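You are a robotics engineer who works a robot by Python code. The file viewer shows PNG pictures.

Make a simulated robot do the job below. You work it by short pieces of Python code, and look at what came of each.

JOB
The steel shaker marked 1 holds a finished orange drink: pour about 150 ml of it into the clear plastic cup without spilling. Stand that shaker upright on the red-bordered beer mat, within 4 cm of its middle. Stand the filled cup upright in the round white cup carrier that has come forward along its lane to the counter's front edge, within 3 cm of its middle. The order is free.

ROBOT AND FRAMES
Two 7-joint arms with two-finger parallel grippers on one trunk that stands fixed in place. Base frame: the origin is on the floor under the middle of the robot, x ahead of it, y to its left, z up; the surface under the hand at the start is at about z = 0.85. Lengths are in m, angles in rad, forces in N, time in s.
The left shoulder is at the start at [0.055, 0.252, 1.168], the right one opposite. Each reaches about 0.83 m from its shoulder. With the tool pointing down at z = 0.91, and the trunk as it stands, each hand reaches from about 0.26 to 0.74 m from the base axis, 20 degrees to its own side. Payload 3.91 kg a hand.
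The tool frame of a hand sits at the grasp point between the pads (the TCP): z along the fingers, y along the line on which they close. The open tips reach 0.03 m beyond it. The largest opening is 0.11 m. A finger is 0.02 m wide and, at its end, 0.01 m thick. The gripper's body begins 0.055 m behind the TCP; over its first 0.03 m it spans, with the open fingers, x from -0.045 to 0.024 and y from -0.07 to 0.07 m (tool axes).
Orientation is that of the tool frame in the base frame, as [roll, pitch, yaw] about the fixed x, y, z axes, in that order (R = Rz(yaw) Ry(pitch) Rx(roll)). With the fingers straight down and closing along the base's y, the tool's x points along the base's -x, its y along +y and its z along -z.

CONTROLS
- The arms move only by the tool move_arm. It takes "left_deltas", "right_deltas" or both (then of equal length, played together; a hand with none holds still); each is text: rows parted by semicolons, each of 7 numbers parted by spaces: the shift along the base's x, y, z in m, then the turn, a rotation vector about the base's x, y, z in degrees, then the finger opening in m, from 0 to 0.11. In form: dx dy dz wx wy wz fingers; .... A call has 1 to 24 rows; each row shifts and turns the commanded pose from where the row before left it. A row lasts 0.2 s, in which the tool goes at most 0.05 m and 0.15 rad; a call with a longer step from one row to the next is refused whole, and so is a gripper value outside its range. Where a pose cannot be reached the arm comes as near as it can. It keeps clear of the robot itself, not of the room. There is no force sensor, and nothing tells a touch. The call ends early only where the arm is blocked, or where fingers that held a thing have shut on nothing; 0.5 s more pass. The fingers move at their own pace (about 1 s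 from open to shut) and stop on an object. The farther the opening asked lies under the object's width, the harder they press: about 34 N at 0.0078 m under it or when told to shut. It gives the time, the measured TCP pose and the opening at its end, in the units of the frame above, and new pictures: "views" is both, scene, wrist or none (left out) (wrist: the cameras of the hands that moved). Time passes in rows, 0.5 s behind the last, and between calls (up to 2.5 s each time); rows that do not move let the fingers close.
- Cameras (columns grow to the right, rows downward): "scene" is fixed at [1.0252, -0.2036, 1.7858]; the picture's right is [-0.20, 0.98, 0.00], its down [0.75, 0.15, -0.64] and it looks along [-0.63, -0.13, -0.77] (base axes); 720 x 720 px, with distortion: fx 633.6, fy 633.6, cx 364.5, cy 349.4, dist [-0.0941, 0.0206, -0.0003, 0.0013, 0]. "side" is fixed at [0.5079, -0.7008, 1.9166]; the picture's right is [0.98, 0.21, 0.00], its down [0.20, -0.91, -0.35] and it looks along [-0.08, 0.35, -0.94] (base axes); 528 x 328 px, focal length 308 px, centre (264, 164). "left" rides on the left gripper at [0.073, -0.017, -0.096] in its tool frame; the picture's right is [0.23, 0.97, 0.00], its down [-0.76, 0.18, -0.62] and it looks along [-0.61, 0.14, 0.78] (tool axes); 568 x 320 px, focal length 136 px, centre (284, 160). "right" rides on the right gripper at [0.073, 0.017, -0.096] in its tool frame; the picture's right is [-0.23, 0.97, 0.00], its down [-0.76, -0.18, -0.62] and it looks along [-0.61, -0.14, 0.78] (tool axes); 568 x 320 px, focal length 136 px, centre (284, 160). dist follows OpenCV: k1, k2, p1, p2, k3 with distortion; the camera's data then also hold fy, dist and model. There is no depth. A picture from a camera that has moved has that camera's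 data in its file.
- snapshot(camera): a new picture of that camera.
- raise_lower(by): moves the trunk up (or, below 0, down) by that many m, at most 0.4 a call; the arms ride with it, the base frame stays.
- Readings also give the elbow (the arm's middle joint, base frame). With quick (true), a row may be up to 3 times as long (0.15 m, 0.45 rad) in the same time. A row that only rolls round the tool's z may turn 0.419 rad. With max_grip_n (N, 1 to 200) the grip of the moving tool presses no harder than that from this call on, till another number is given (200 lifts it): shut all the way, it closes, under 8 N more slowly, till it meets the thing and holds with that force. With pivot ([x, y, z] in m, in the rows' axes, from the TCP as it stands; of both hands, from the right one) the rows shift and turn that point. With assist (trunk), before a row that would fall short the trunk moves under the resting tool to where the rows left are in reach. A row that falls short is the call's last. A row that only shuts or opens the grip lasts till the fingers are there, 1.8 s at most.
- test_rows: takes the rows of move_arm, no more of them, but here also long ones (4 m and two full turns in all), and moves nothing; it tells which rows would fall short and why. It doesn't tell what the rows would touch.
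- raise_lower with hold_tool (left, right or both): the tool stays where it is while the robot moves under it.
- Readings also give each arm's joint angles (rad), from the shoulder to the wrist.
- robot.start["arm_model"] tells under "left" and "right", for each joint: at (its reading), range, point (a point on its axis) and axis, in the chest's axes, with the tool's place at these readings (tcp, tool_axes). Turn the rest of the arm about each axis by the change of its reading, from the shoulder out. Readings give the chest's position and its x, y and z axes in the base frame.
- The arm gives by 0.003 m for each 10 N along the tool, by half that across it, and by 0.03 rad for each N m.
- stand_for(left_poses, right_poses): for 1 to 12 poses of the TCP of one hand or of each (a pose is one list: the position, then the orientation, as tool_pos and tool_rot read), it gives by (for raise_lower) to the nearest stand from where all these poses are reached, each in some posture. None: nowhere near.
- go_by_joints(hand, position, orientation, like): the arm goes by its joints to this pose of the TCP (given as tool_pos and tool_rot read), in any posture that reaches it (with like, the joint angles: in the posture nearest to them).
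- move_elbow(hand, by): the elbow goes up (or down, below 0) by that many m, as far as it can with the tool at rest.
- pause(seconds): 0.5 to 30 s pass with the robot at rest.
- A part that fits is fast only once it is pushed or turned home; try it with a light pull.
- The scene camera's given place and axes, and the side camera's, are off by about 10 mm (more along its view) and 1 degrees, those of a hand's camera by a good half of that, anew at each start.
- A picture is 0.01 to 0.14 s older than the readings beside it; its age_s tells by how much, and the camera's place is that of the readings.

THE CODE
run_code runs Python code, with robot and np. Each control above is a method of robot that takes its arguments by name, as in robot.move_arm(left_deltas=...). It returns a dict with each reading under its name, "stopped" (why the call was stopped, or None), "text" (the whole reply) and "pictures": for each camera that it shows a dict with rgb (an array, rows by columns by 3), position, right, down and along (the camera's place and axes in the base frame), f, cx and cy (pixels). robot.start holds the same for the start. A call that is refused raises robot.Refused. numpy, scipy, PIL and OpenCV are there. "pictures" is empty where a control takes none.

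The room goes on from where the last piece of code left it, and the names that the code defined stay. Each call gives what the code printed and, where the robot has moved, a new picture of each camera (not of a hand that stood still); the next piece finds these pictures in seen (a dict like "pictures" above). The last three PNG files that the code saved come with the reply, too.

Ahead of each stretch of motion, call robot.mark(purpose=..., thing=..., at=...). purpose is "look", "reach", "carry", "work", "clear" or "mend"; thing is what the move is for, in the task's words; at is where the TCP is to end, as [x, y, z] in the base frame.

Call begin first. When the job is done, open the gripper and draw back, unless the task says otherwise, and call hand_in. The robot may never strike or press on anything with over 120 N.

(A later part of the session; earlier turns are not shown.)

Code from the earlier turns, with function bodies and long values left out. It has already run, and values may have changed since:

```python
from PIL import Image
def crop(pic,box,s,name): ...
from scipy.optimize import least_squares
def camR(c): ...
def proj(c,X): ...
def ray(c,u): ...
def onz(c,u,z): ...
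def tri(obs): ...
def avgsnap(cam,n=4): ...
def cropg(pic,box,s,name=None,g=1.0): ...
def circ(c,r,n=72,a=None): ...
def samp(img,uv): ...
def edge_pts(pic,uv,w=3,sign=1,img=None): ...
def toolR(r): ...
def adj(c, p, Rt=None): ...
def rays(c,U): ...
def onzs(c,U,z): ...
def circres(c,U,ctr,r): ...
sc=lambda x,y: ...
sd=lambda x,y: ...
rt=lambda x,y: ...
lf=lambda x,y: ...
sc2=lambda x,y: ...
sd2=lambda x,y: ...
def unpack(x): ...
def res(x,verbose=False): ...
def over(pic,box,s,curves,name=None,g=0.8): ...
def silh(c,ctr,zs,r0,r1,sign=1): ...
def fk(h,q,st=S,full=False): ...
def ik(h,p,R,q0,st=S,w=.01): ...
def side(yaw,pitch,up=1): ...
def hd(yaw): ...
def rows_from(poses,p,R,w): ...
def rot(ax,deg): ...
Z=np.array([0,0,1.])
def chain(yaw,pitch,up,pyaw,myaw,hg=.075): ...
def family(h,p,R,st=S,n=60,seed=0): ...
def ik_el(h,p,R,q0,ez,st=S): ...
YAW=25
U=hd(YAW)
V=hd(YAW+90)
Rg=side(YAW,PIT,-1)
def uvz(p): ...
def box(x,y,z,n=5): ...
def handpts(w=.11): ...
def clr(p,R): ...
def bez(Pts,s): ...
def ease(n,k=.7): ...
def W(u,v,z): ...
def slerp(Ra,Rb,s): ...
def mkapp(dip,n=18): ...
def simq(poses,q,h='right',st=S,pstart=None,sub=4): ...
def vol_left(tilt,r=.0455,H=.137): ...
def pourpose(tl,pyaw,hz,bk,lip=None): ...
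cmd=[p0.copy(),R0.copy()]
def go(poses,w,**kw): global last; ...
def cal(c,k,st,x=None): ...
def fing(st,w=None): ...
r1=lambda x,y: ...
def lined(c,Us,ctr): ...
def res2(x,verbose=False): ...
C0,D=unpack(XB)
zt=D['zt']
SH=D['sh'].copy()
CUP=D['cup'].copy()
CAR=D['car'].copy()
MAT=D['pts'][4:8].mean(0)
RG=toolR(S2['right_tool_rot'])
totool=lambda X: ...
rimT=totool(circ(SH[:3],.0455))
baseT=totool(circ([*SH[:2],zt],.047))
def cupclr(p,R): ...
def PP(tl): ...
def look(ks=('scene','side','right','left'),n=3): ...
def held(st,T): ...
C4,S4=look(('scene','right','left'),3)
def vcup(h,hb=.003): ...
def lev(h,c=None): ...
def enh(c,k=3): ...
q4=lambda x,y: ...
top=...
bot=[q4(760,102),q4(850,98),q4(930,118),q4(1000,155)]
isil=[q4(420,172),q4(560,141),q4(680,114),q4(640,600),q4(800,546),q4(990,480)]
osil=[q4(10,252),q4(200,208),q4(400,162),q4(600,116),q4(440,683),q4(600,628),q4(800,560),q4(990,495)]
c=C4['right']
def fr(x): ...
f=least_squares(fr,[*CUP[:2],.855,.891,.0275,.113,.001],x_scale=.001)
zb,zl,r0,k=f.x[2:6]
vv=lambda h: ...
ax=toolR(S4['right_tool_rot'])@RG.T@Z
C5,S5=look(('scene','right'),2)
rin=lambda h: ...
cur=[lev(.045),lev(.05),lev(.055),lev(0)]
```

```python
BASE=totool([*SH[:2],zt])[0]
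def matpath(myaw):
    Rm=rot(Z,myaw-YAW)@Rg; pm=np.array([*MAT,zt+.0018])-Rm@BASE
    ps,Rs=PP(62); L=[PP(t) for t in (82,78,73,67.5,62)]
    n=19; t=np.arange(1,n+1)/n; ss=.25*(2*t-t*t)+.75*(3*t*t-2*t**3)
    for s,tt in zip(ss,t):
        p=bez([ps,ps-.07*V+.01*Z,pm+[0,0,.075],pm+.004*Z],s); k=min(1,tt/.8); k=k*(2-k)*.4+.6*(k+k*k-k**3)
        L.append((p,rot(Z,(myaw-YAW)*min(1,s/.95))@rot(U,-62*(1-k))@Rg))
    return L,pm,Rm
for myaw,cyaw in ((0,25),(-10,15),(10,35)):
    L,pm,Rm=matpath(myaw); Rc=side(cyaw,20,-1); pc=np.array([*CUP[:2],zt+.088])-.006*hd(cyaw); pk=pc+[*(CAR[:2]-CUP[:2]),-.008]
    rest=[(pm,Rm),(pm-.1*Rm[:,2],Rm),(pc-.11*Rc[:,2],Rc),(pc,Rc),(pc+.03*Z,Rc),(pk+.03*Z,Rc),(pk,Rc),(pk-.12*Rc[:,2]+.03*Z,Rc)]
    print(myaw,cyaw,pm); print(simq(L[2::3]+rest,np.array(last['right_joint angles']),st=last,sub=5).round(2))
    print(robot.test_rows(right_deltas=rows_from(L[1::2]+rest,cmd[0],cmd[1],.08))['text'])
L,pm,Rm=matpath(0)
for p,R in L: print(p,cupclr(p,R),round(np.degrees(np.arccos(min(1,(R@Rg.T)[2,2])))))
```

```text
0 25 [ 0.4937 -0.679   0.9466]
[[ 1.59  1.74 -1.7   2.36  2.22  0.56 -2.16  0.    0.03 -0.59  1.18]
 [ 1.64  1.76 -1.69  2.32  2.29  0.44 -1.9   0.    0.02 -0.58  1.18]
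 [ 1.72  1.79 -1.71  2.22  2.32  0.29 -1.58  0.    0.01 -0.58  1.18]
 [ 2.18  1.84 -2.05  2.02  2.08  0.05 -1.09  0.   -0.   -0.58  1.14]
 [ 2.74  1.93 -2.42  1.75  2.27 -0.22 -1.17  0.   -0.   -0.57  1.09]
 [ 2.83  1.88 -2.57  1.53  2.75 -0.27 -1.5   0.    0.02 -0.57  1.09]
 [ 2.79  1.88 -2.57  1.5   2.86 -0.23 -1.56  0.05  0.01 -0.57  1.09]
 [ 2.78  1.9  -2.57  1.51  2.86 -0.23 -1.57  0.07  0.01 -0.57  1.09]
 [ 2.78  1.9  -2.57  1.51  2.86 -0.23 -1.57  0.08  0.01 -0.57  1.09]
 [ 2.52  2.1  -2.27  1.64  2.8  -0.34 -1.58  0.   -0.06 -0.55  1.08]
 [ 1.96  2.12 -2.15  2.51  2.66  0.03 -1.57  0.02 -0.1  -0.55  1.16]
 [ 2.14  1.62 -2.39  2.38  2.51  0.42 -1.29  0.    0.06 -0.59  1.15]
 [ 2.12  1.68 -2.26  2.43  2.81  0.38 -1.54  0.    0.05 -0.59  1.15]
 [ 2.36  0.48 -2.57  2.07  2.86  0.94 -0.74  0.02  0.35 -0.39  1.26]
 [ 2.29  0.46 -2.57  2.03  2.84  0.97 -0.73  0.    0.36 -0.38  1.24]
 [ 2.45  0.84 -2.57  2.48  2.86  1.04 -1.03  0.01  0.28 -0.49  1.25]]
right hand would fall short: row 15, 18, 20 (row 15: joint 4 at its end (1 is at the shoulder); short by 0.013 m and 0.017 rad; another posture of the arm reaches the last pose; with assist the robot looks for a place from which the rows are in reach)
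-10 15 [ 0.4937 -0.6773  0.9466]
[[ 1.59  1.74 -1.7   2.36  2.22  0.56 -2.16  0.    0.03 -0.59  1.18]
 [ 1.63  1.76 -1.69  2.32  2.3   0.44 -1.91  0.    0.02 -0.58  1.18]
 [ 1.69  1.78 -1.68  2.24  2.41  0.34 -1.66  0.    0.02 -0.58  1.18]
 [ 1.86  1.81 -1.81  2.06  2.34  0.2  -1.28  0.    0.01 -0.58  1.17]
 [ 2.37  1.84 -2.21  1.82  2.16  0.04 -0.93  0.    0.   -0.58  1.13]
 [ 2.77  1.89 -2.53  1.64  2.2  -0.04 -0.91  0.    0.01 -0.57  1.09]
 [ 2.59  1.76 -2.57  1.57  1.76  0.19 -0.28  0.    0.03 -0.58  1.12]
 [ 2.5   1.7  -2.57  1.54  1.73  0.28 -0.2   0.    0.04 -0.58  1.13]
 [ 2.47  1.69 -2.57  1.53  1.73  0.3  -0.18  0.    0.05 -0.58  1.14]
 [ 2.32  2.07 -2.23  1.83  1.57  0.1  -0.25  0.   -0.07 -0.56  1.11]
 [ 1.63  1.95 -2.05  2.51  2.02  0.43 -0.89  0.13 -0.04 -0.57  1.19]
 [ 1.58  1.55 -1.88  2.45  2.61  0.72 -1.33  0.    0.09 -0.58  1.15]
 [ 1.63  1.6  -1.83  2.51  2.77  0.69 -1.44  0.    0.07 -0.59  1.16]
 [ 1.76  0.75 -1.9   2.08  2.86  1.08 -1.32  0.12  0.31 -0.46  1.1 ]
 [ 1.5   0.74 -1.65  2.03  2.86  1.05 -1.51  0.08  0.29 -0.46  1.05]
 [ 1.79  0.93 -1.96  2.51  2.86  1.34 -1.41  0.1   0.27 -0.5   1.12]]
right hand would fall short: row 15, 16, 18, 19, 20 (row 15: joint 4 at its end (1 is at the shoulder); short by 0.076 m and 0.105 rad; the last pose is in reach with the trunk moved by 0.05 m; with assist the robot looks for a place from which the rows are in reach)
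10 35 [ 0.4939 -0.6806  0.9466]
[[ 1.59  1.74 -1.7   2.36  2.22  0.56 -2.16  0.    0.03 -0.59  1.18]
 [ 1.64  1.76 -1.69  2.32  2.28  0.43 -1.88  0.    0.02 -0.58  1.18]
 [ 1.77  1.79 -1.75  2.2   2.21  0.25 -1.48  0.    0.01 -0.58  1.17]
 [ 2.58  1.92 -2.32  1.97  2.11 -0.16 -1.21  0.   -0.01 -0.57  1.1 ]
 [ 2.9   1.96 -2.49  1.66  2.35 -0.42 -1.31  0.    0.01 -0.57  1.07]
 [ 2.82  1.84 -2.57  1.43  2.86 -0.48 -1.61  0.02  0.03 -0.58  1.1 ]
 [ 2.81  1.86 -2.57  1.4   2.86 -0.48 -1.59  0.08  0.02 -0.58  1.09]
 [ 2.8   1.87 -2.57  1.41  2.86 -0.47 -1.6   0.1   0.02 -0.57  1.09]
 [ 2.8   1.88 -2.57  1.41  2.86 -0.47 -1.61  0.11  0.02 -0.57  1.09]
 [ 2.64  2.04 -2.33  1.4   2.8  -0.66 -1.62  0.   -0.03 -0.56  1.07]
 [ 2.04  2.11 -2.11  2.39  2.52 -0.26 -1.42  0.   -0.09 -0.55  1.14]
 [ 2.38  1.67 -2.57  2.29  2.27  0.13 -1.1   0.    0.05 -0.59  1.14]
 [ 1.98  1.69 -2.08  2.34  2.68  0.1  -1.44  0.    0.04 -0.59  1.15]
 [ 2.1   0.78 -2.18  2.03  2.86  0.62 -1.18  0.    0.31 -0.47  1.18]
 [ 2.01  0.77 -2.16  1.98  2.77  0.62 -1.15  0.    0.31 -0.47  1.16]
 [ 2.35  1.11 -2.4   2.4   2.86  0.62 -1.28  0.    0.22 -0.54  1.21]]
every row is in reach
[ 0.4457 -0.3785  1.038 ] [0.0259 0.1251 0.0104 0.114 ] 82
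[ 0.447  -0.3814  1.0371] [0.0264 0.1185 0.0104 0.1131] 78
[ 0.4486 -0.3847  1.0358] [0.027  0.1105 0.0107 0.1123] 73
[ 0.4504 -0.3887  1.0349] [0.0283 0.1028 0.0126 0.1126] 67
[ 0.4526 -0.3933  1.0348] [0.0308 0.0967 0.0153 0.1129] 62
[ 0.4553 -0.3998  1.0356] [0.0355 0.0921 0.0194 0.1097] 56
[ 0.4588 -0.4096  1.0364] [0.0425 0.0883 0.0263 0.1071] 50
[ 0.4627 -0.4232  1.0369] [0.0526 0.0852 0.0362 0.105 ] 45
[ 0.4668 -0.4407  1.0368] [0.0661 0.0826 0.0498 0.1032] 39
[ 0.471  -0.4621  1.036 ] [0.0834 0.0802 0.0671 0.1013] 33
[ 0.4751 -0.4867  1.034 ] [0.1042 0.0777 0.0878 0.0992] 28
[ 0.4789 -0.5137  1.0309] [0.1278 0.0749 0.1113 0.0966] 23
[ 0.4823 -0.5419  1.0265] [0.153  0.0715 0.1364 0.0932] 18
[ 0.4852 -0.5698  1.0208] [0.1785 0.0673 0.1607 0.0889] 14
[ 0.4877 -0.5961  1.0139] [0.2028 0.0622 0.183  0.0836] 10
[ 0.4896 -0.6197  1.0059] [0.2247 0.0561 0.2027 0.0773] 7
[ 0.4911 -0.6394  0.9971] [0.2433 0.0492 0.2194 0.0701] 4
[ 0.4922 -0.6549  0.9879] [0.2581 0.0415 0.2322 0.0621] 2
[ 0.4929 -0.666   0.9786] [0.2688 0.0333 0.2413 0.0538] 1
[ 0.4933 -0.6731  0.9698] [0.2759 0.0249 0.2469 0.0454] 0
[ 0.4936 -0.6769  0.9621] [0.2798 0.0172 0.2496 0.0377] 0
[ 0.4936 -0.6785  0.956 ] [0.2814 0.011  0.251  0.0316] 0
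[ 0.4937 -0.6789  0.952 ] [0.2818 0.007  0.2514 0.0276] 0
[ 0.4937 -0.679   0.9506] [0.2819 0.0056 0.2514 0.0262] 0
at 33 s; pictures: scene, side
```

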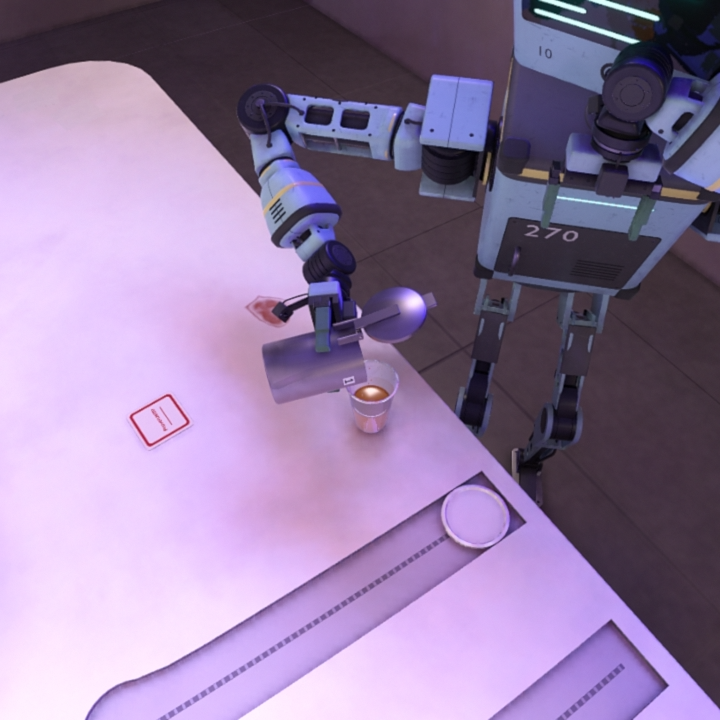

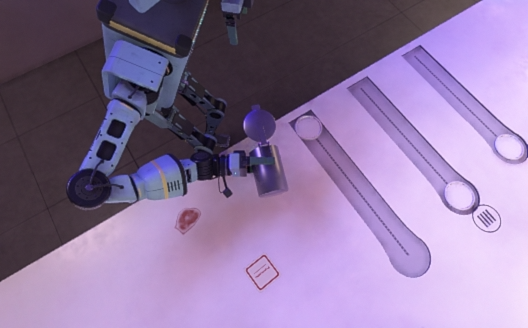

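```python
for myaw,cyaw,cp in ((-20,40,18),(-20,50,18),(-15,45,15)):
    L,pm,Rm=matpath(myaw); Rc=side(cyaw,cp,-1); pc=np.array([*CUP[:2],zt+.088])-.006*hd(cyaw); pk=pc+[*(CAR[:2]-CUP[:2]),-.008]
    rest=[(pm,Rm),(pm-.1*Rm[:,2],Rm),(pc-.1*Rc[:,2],Rc),(pc,Rc),(pc+.03*Z,Rc),(pk+.03*Z,Rc),(pk,Rc),(pk-.12*Rc[:,2]+.03*Z,Rc)]
    print(myaw,cyaw,pm); print(simq(L[2::3]+rest,np.array(last['right_joint angles']),st=last,sub=5).round(2))
    print(robot.test_rows(right_deltas=rows_from(L[1::2]+rest,cmd[0],cmd[1],.08))['text'])
C5,S5=look(('scene','right'),2)
cur=[lev(.053),lev(0)]
Image.fromarray(np.vstack([over(C5['right'],(400,100,568,215),6,cur),over(enh(C5['right']),(400,100,568,215),6,cur)])).save('a.png')
cur=[circ(CAR[:3],CAR[3]),circ(CAR[:3],.0485),circ(CAR[:3]-.008*Z,.0485)]
Image.fromarray(np.vstack([np.hstack([over(C0['scene'],(435,478,515,558),9,cc,None,1.6),over(C0['side'],(289,108,329,148),18,cc,None,1.6)]) for cc in ([],cur)])).save('b.png')
```

```text
-20 40 [ 0.494  -0.6756  0.9466]
[[ 1.59  1.74 -1.7   2.36  2.22  0.56 -2.16  0.    0.03 -0.59  1.18]
 [ 1.63  1.76 -1.69  2.33  2.32  0.45 -1.92  0.    0.02 -0.58  1.18]
 [ 1.67  1.78 -1.67  2.26  2.48  0.39 -1.73  0.    0.02 -0.58  1.18]
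 [ 1.75  1.8  -1.72  2.1   2.53  0.31 -1.44  0.    0.01 -0.58  1.18]
 [ 1.89  1.78 -1.86  1.89  2.45  0.27 -1.1   0.    0.02 -0.58  1.16]
 [ 1.96  1.72 -1.99  1.73  2.37  0.33 -0.82  0.    0.03 -0.59  1.16]
 [ 1.94  1.66 -2.05  1.67  2.42  0.46 -0.77  0.    0.05 -0.59  1.16]
 [ 1.93  1.64 -2.08  1.64  2.38  0.49 -0.7   0.    0.06 -0.59  1.15]
 [ 1.92  1.63 -2.09  1.63  2.36  0.49 -0.68  0.    0.06 -0.59  1.15]
 [ 1.87  1.93 -2.03  1.98  2.38  0.52 -0.84  0.   -0.04 -0.57  1.17]
 [ 1.22  1.94 -1.55  2.29  0.72  0.42  0.44  0.   -0.01 -0.57  1.23]
 [ 1.43  1.62 -1.66  2.23  1.27  0.19 -0.1   0.    0.07 -0.59  1.16]
 [ 1.45  1.67 -1.59  2.28  1.19  0.13  0.04  0.    0.05 -0.59  1.17]
 [ 1.97  0.85 -2.03  1.99  2.79  0.47 -1.25  0.    0.3  -0.48  1.15]
 [ 1.87  0.84 -2.    1.94  2.69  0.47 -1.22  0.    0.3  -0.48  1.13]
 [ 2.13  1.23 -2.16  2.33  2.84  0.42 -1.4   0.    0.19 -0.56  1.17]]
every row is in reach
-20 50 [ 0.494  -0.6756  0.9466]
[[ 1.59  1.74 -1.7   2.36  2.22  0.56 -2.16  0.    0.03 -0.59  1.18]
 [ 1.63  1.76 -1.69  2.33  2.32  0.45 -1.92  0.    0.02 -0.58  1.18]
 [ 1.67  1.78 -1.67  2.26  2.48  0.39 -1.73  0.    0.02 -0.58  1.18]
 [ 1.75  1.8  -1.72  2.1   2.53  0.31 -1.44  0.    0.01 -0.58  1.18]
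 [ 1.89  1.78 -1.86  1.89  2.45  0.27 -1.1   0.    0.02 -0.58  1.16]
 [ 1.96  1.72 -1.99  1.73  2.37  0.33 -0.82  0.    0.03 -0.59  1.16]
 [ 1.94  1.66 -2.05  1.67  2.42  0.46 -0.77  0.    0.05 -0.59  1.16]
 [ 1.93  1.64 -2.08  1.64  2.38  0.49 -0.7   0.    0.06 -0.59  1.15]
 [ 1.92  1.63 -2.09  1.63  2.36  0.49 -0.68  0.    0.06 -0.59  1.15]
 [ 1.87  1.93 -2.03  1.98  2.38  0.52 -0.84  0.   -0.04 -0.57  1.17]
 [ 1.06  1.88 -1.35  2.13  0.39  0.6   0.76  0.    0.02 -0.58  1.23]
 [ 1.08  1.6  -1.27  2.13  0.33  0.31  0.81  0.    0.07 -0.59  1.16]
 [ 1.08  1.65 -1.2   2.17  0.22  0.29  0.98  0.    0.07 -0.59  1.17]
 [ 1.77  0.92 -1.76  1.91 -0.06 -0.16  1.43  0.    0.28 -0.5   1.12]
 [ 1.64  0.9  -1.68  1.86 -0.13 -0.14  1.42  0.    0.27 -0.49  1.09]
 [ 1.97  1.28 -1.94  2.17 -0.03 -0.05  1.39  0.    0.18 -0.56  1.16]]
every row is in reach
-15 45 [ 0.4938 -0.6765  0.9466]
[[ 1.59  1.74 -1.7   2.36  2.22  0.56 -2.16  0.    0.03 -0.59  1.18]
 [ 1.63  1.76 -1.69  2.33  2.31  0.45 -1.92  0.    0.02 -0.58  1.18]
 [ 1.68  1.78 -1.67  2.25  2.45  0.37 -1.69  0.    0.02 -0.58  1.18]
 [ 1.8   1.8  -1.75  2.08  2.45  0.26 -1.37  0.    0.01 -0.58  1.17]
 [ 2.05  1.79 -1.98  1.86  2.29  0.17 -0.98  0.    0.01 -0.58  1.15]
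 [ 2.24  1.75 -2.21  1.69  2.11  0.2  -0.64  0.    0.03 -0.58  1.14]
 [ 2.21  1.69 -2.29  1.62  2.18  0.34 -0.6   0.    0.04 -0.59  1.15]
 [ 2.21  1.66 -2.33  1.6   2.13  0.38 -0.52  0.    0.05 -0.59  1.15]
 [ 2.2   1.65 -2.34  1.59  2.11  0.39 -0.49  0.    0.05 -0.59  1.15]
 [ 2.08  1.99 -2.14  1.91  2.18  0.32 -0.75  0.   -0.06 -0.57  1.14]
 [ 1.27  1.89 -1.59  2.19  0.52  0.55  0.6   0.   -0.   -0.58  1.22]
 [ 1.37  1.6  -1.61  2.16  0.79  0.29  0.35  0.    0.07 -0.59  1.16]
 [ 1.38  1.65 -1.53  2.22  0.66  0.25  0.54  0.    0.06 -0.59  1.17]
 [ 1.99  0.85 -2.08  1.95  2.46  0.39 -0.96  0.    0.29 -0.49  1.16]
 [ 1.88  0.84 -2.04  1.9   2.36  0.39 -0.92  0.    0.3  -0.48  1.13]
 [ 2.1   1.25 -2.15  2.24  2.41  0.27 -1.04  0.    0.18 -0.56  1.17]]
every row is in reach
scene noise 1.0647700903065547
right noise 2.4786798177409866
at 33 s; pictures: scene, side, a.png, b.png
```

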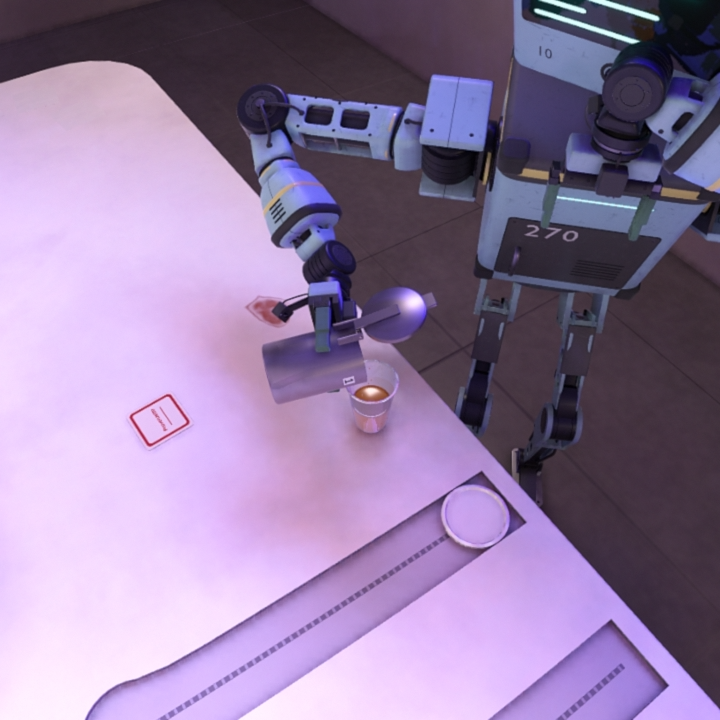

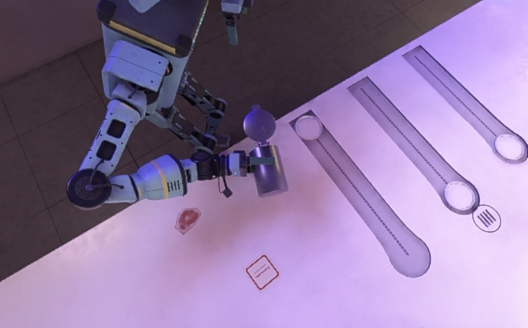

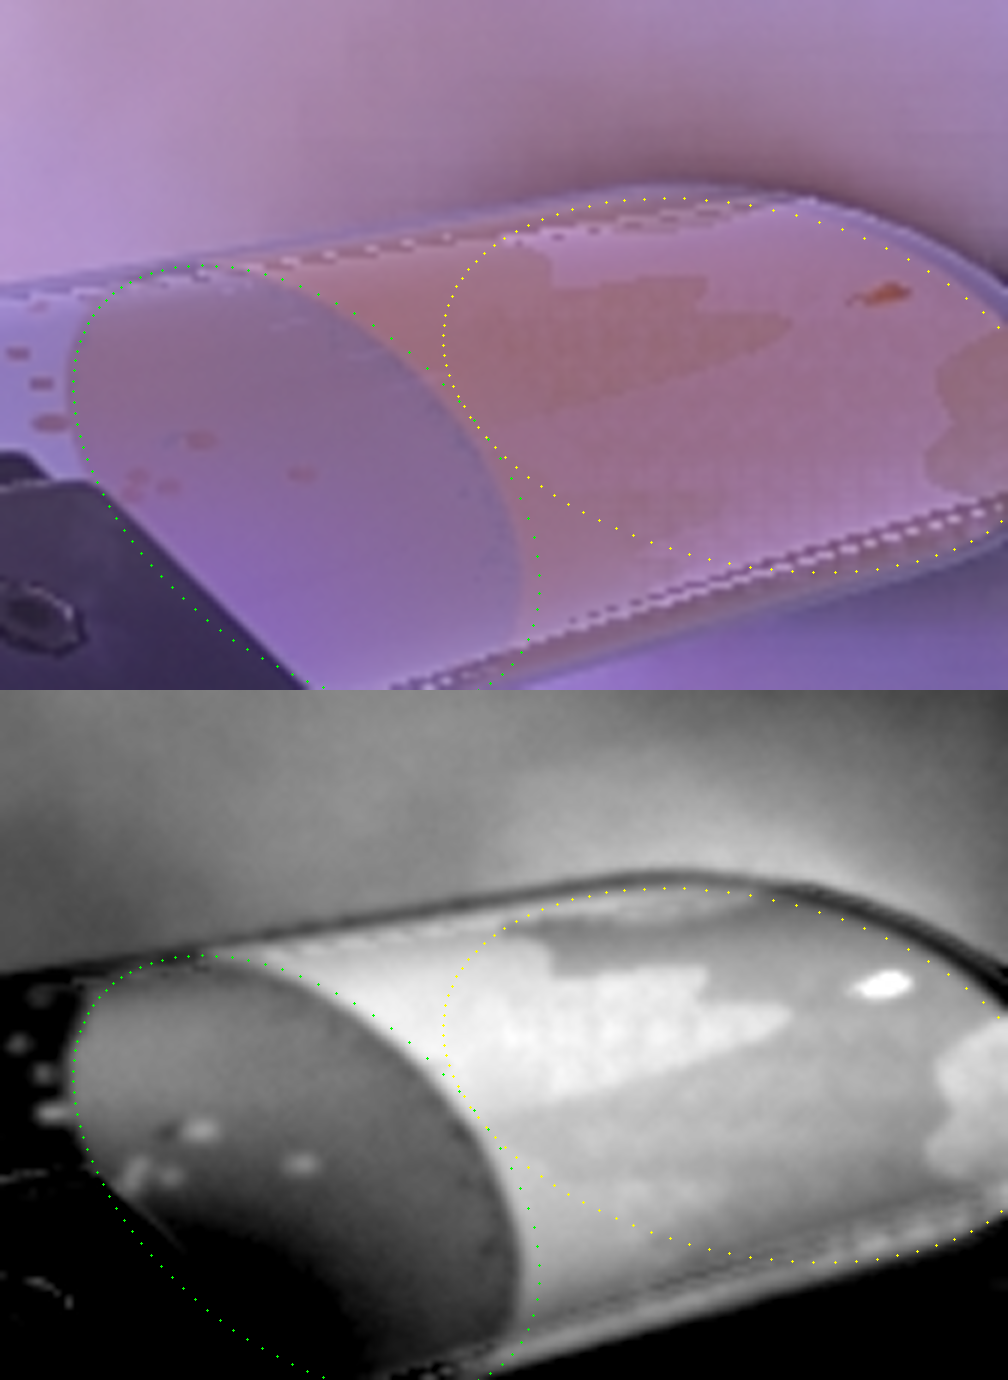

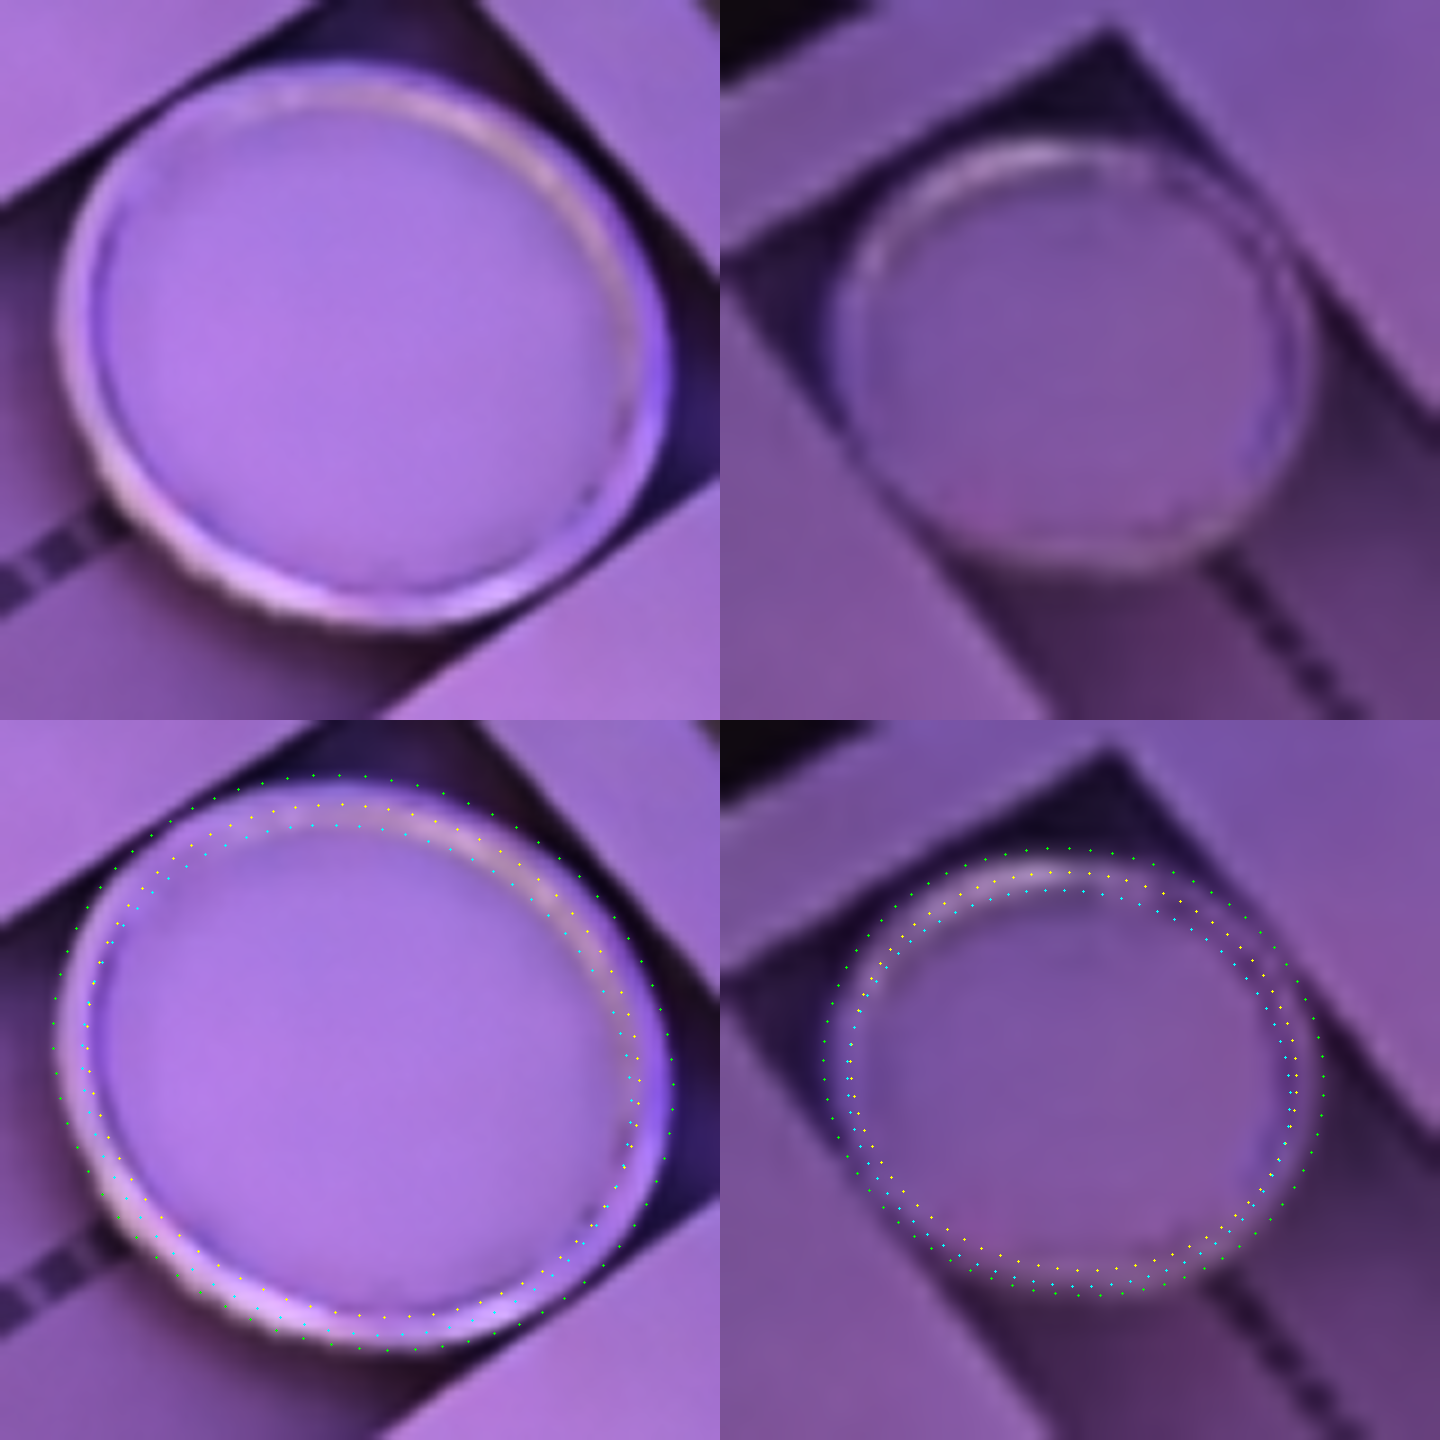

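```python
MY=-18
L,pm,Rm=matpath(MY)
L=[(p-.004*Z*np.clip((i-12)/11,0,1),R) for i,(p,R) in enumerate(L)]
t=robot.test_rows(right_deltas=rows_from(L,cmd[0],cmd[1],.08))['text']; print(t); assert t.startswith('every')
robot.mark(purpose='carry',thing='steel shaker marked 1, onto the red-bordered beer mat',at=[float(v) for v in pm])
r=go(L,.08)
C6,S6=look(('scene','side','right'),2)
print('base',held(S6,BASE[None]),MAT)
matc=np.vstack([np.linspace([*D['pts'][4+i],zt+.002],[*D['pts'][4+(i+1)%4],zt+.002],12) for i in range(4)])
cur=[held(S6,rimT),held(S6,baseT),matc]
over(C6['scene'],(60,280,230,460),6,cur,'a.png');over(C6['right'],(0,0,568,220),2.5,cur,'b.png');
```

```text
every row is in reach
t 37.9 stopped None pos [0.4949, -0.6765, 0.9462] err [ 0.0009 -0.0005 -0.0004] roterr [-0.15  0.07 -0.16] w 0.0938 q [2.044, 1.639, -2.196, 1.616, 2.271, 0.45, -0.62] el [0.0567, -0.5862, 1.1479] chest [0.037, -0.0005, 1.1754]
scene noise 1.067155548526365
side noise 1.0853343333672583
right noise 4.882161853010781
base [[ 0.5041 -0.6792  0.8544]] [ 0.5033 -0.6784]
at 38 s; pictures: scene, right, side, a.png, b.png
```

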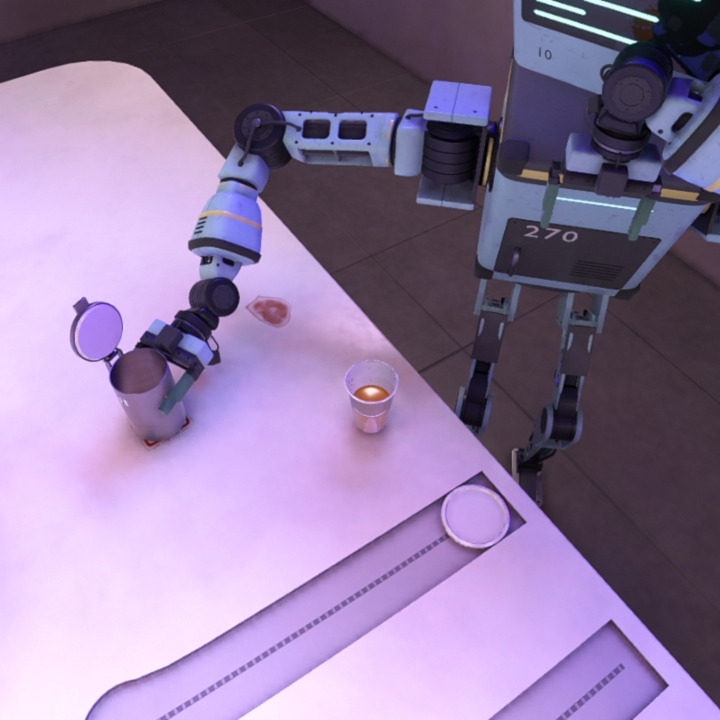

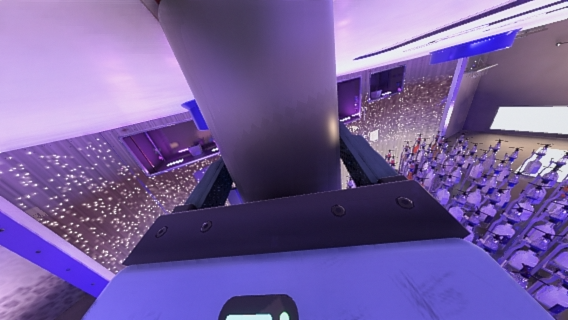

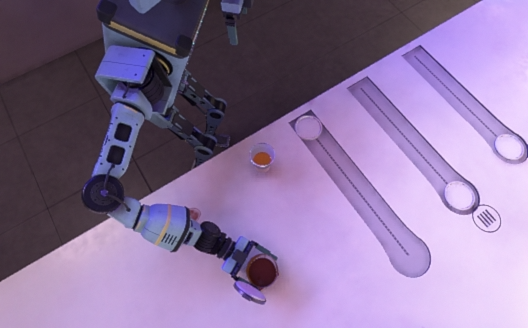

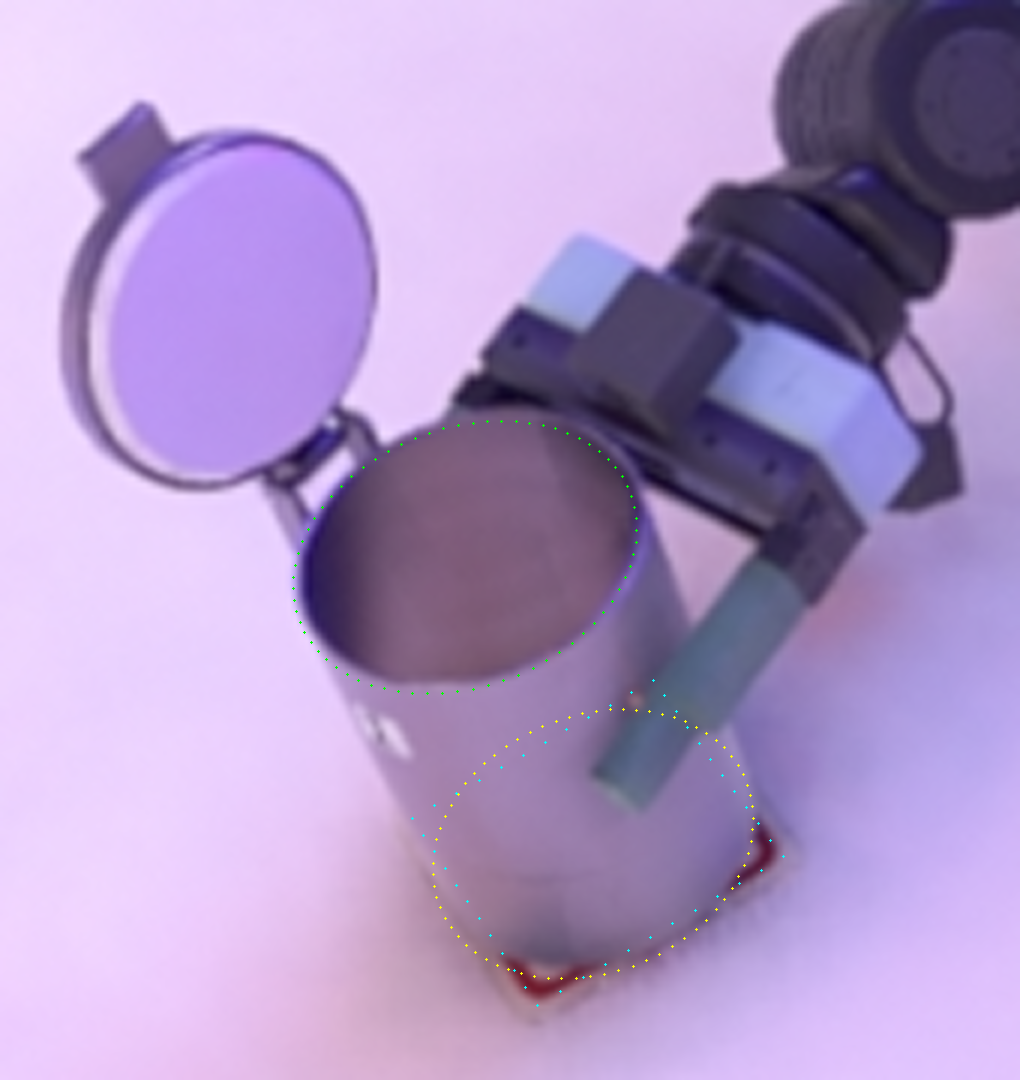

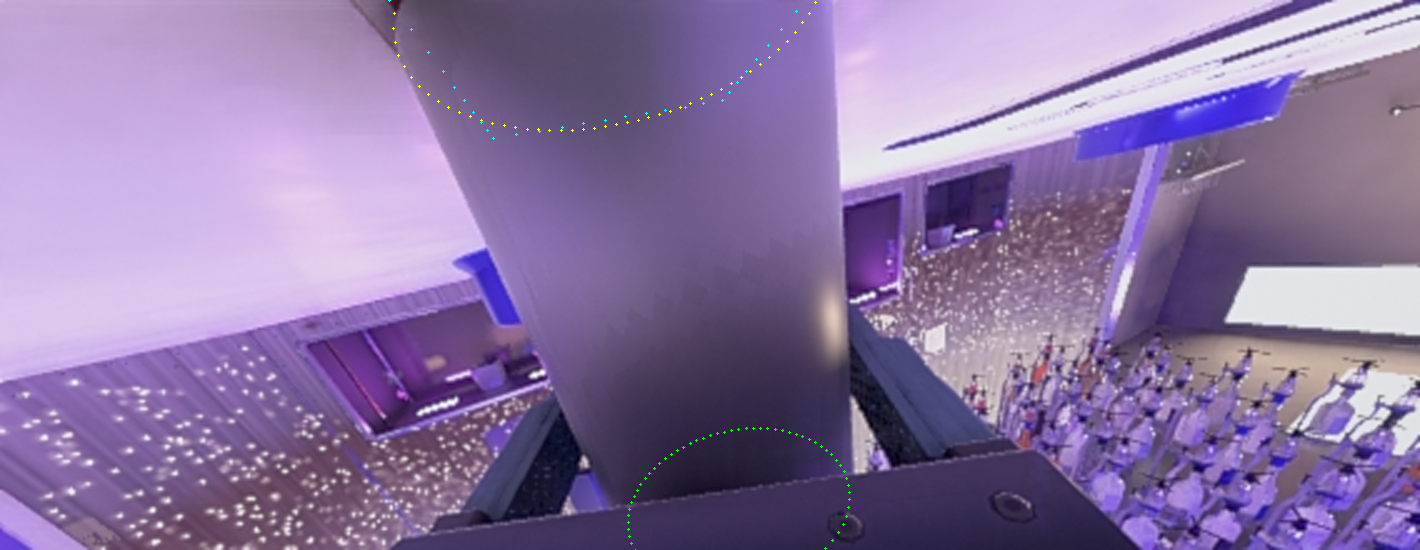

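```python
CY,CP=44,18
Rc=side(CY,CP,-1); pc=np.array([*CUP[:2],zt+.086])-.006*hd(CY); pcp=pc-.08*Rc[:,2]
pb=pm-.085*Rm[:,2]
back=[(pm,Rm)]+[(pm+(pb-pm)*s,Rm) for s in ease(5,.8)]
tocup=[(bez([pb,pb-.07*hd(MY)+.03*hd(MY+90)+.005*Z,pcp-.07*hd(CY)+.012*Z,pcp],s),slerp(Rm,Rc,s)) for s in ease(14,.8)]
def shclr(p,R):
    X=p+handpts()@R.T; return np.hypot(np.maximum(np.hypot(*(X[:,:2]-MAT).T)-.047,0),np.maximum(X[:,2]-.995,0)).min()
print([round(shclr(*x),3) for x in back+tocup]); cc=[round(cupclr(*x)[2],3) for x in tocup]; print(cc)
t=robot.test_rows(right_deltas=rows_from(back+tocup+[(pc,Rc)],cmd[0],cmd[1],.11))['text']; print(t)
assert t.startswith('every') and min(shclr(*x) for x in tocup)>.03 and min(cc)>.02
robot.mark(purpose='clear',thing='steel shaker marked 1',at=[float(v) for v in pb])
r=go(back,.11); assert r['stopped'] is None
robot.mark(purpose='reach',thing='filled clear plastic cup',at=[float(v) for v in pc])
r=go(tocup,.11)
C7,S7=look(('scene','side','right'),2)
cur=[circ(CUP[:3],CUP[3]),lev(.054),lev(0),circ(CAR[:3],CAR[3]),fing(S7)]
over(C7['right'],(200,0,380,190),6,cur,'a.png');over(C7['side'],(205,125,295,215),10,cur,'b.png');
```

```text
[np.float64(0.007), np.float64(0.007), np.float64(0.008), np.float64(0.016), np.float64(0.028), np.float64(0.035), np.float64(0.037), np.float64(0.038), np.float64(0.042), np.float64(0.05), np.float64(0.061), np.float64(0.081), np.float64(0.108), np.float64(0.138), np.float64(0.165), np.float64(0.185), np.float64(0.198), np.float64(0.203), np.float64(0.202), np.float64(0.2)]
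[np.float64(0.209), np.float64(0.206), np.float64(0.199), np.float64(0.184), np.float64(0.161), np.float64(0.13), np.float64(0.101), np.float64(0.075), np.float64(0.057), np.float64(0.046), np.float64(0.037), np.float64(0.031), np.float64(0.027), np.float64(0.025)]
every row is in reach
t 39.7 stopped None pos [0.4132, -0.6517, 0.9654] err [-0.0017 -0.0014  0.0012] roterr [-0.14  0.19 -0.04] w 0.1097 q [1.906, 1.899, -2.042, 1.906, 2.3, 0.457, -0.773] el [-0.0268, -0.5754, 1.1616] chest [0.0365, -0.0, 1.1759]
t 43.0 stopped None pos [0.3669, -0.3723, 0.9636] err [ 0.0006 -0.0017 -0.0001] roterr [-0.03  0.02  0.18] w 0.1097 q [1.213, 1.857, -1.497, 2.224, 0.546, 0.429, 0.606] el [0.008, -0.5782, 1.2137] chest [0.0367, -0.0001, 1.1756]
scene noise 1.0676592601062314
side noise 1.0863051573650124
right noise 2.7017377730667786
at 43 s; pictures: scene, right, side, a.png, b.png
```

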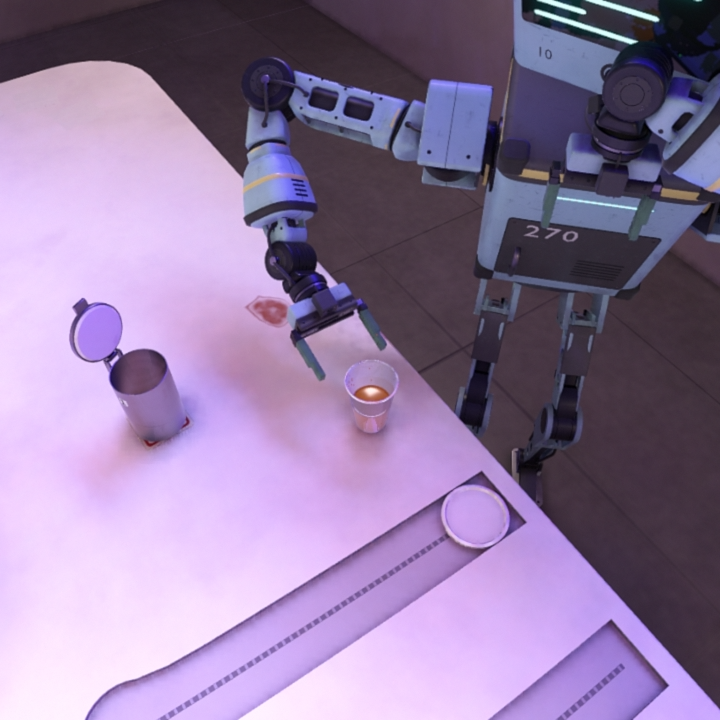

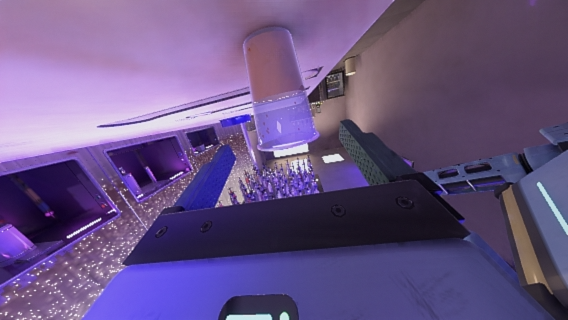

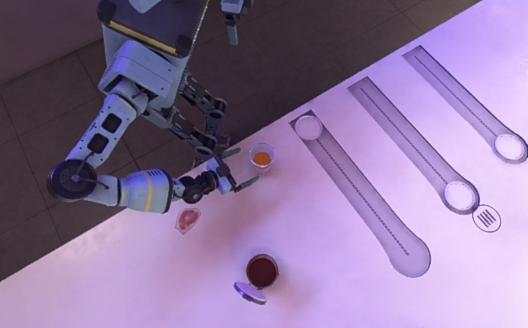

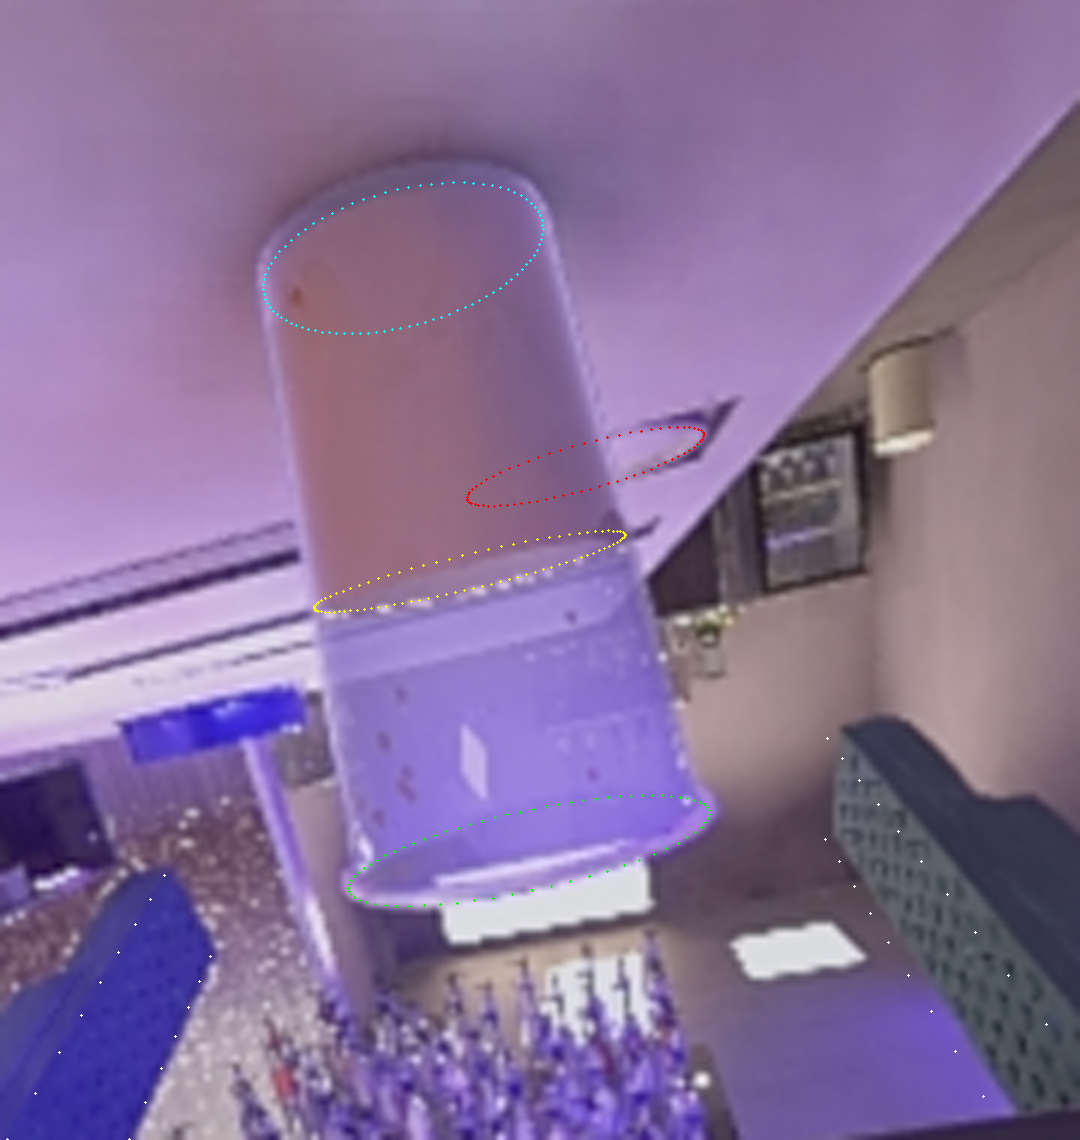

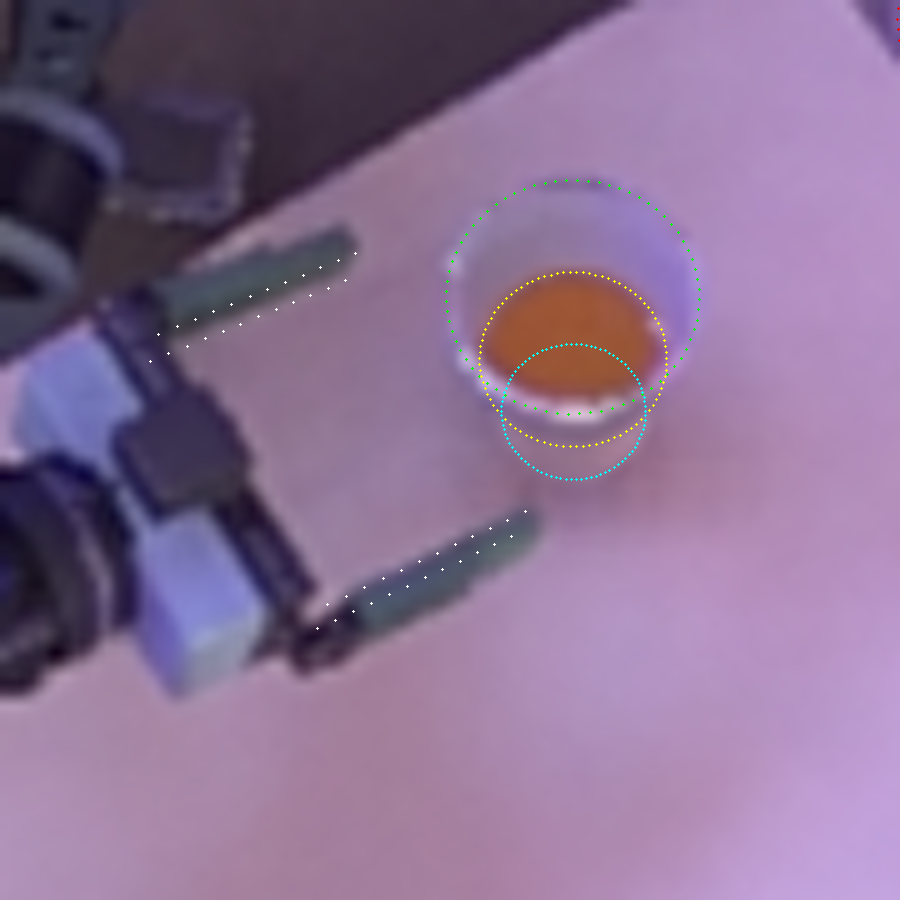

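```python
pa=cmd[0].copy(); pc2=pc+[0,.0007,0]
poses=[(pa+(pc2-pa)*s,Rc) for s in ease(7,.9)]+[(pc2,Rc)]*2
r=go(poses,[.11]*8+[.06],max_grip_n=7.8)
C8,S8=look(('scene','side','right','left'),2); print(S8['right_width'])
cur=[circ(CUP[:3],CUP[3]),lev(.054),lev(0),circ(CAR[:3],CAR[3]),fing(S8)]
over(C8['right'],(150,0,420,220),4,cur,'a.png');over(C8['scene'],(300,310,430,450),7,cur,'b.png');
```

```text
t 47.3 stopped None pos [0.4213, -0.3183, 0.9393] err [ 0.0003 -0.0013  0.0003] roterr [ 0.02 -0.01  0.13] w 0.0802 q [1.316, 1.609, -1.529, 2.185, 0.771, 0.218, 0.387] el [0.0707, -0.5849, 1.1588] chest [0.0367, -0.0001, 1.1756]
scene noise 1.0654877648453351
side noise 1.0874593693636745
right noise 7.516545722001264
left noise 4.923976288349536
0.0802
at 47 s; pictures: scene, right, side, a.png, b.png
```

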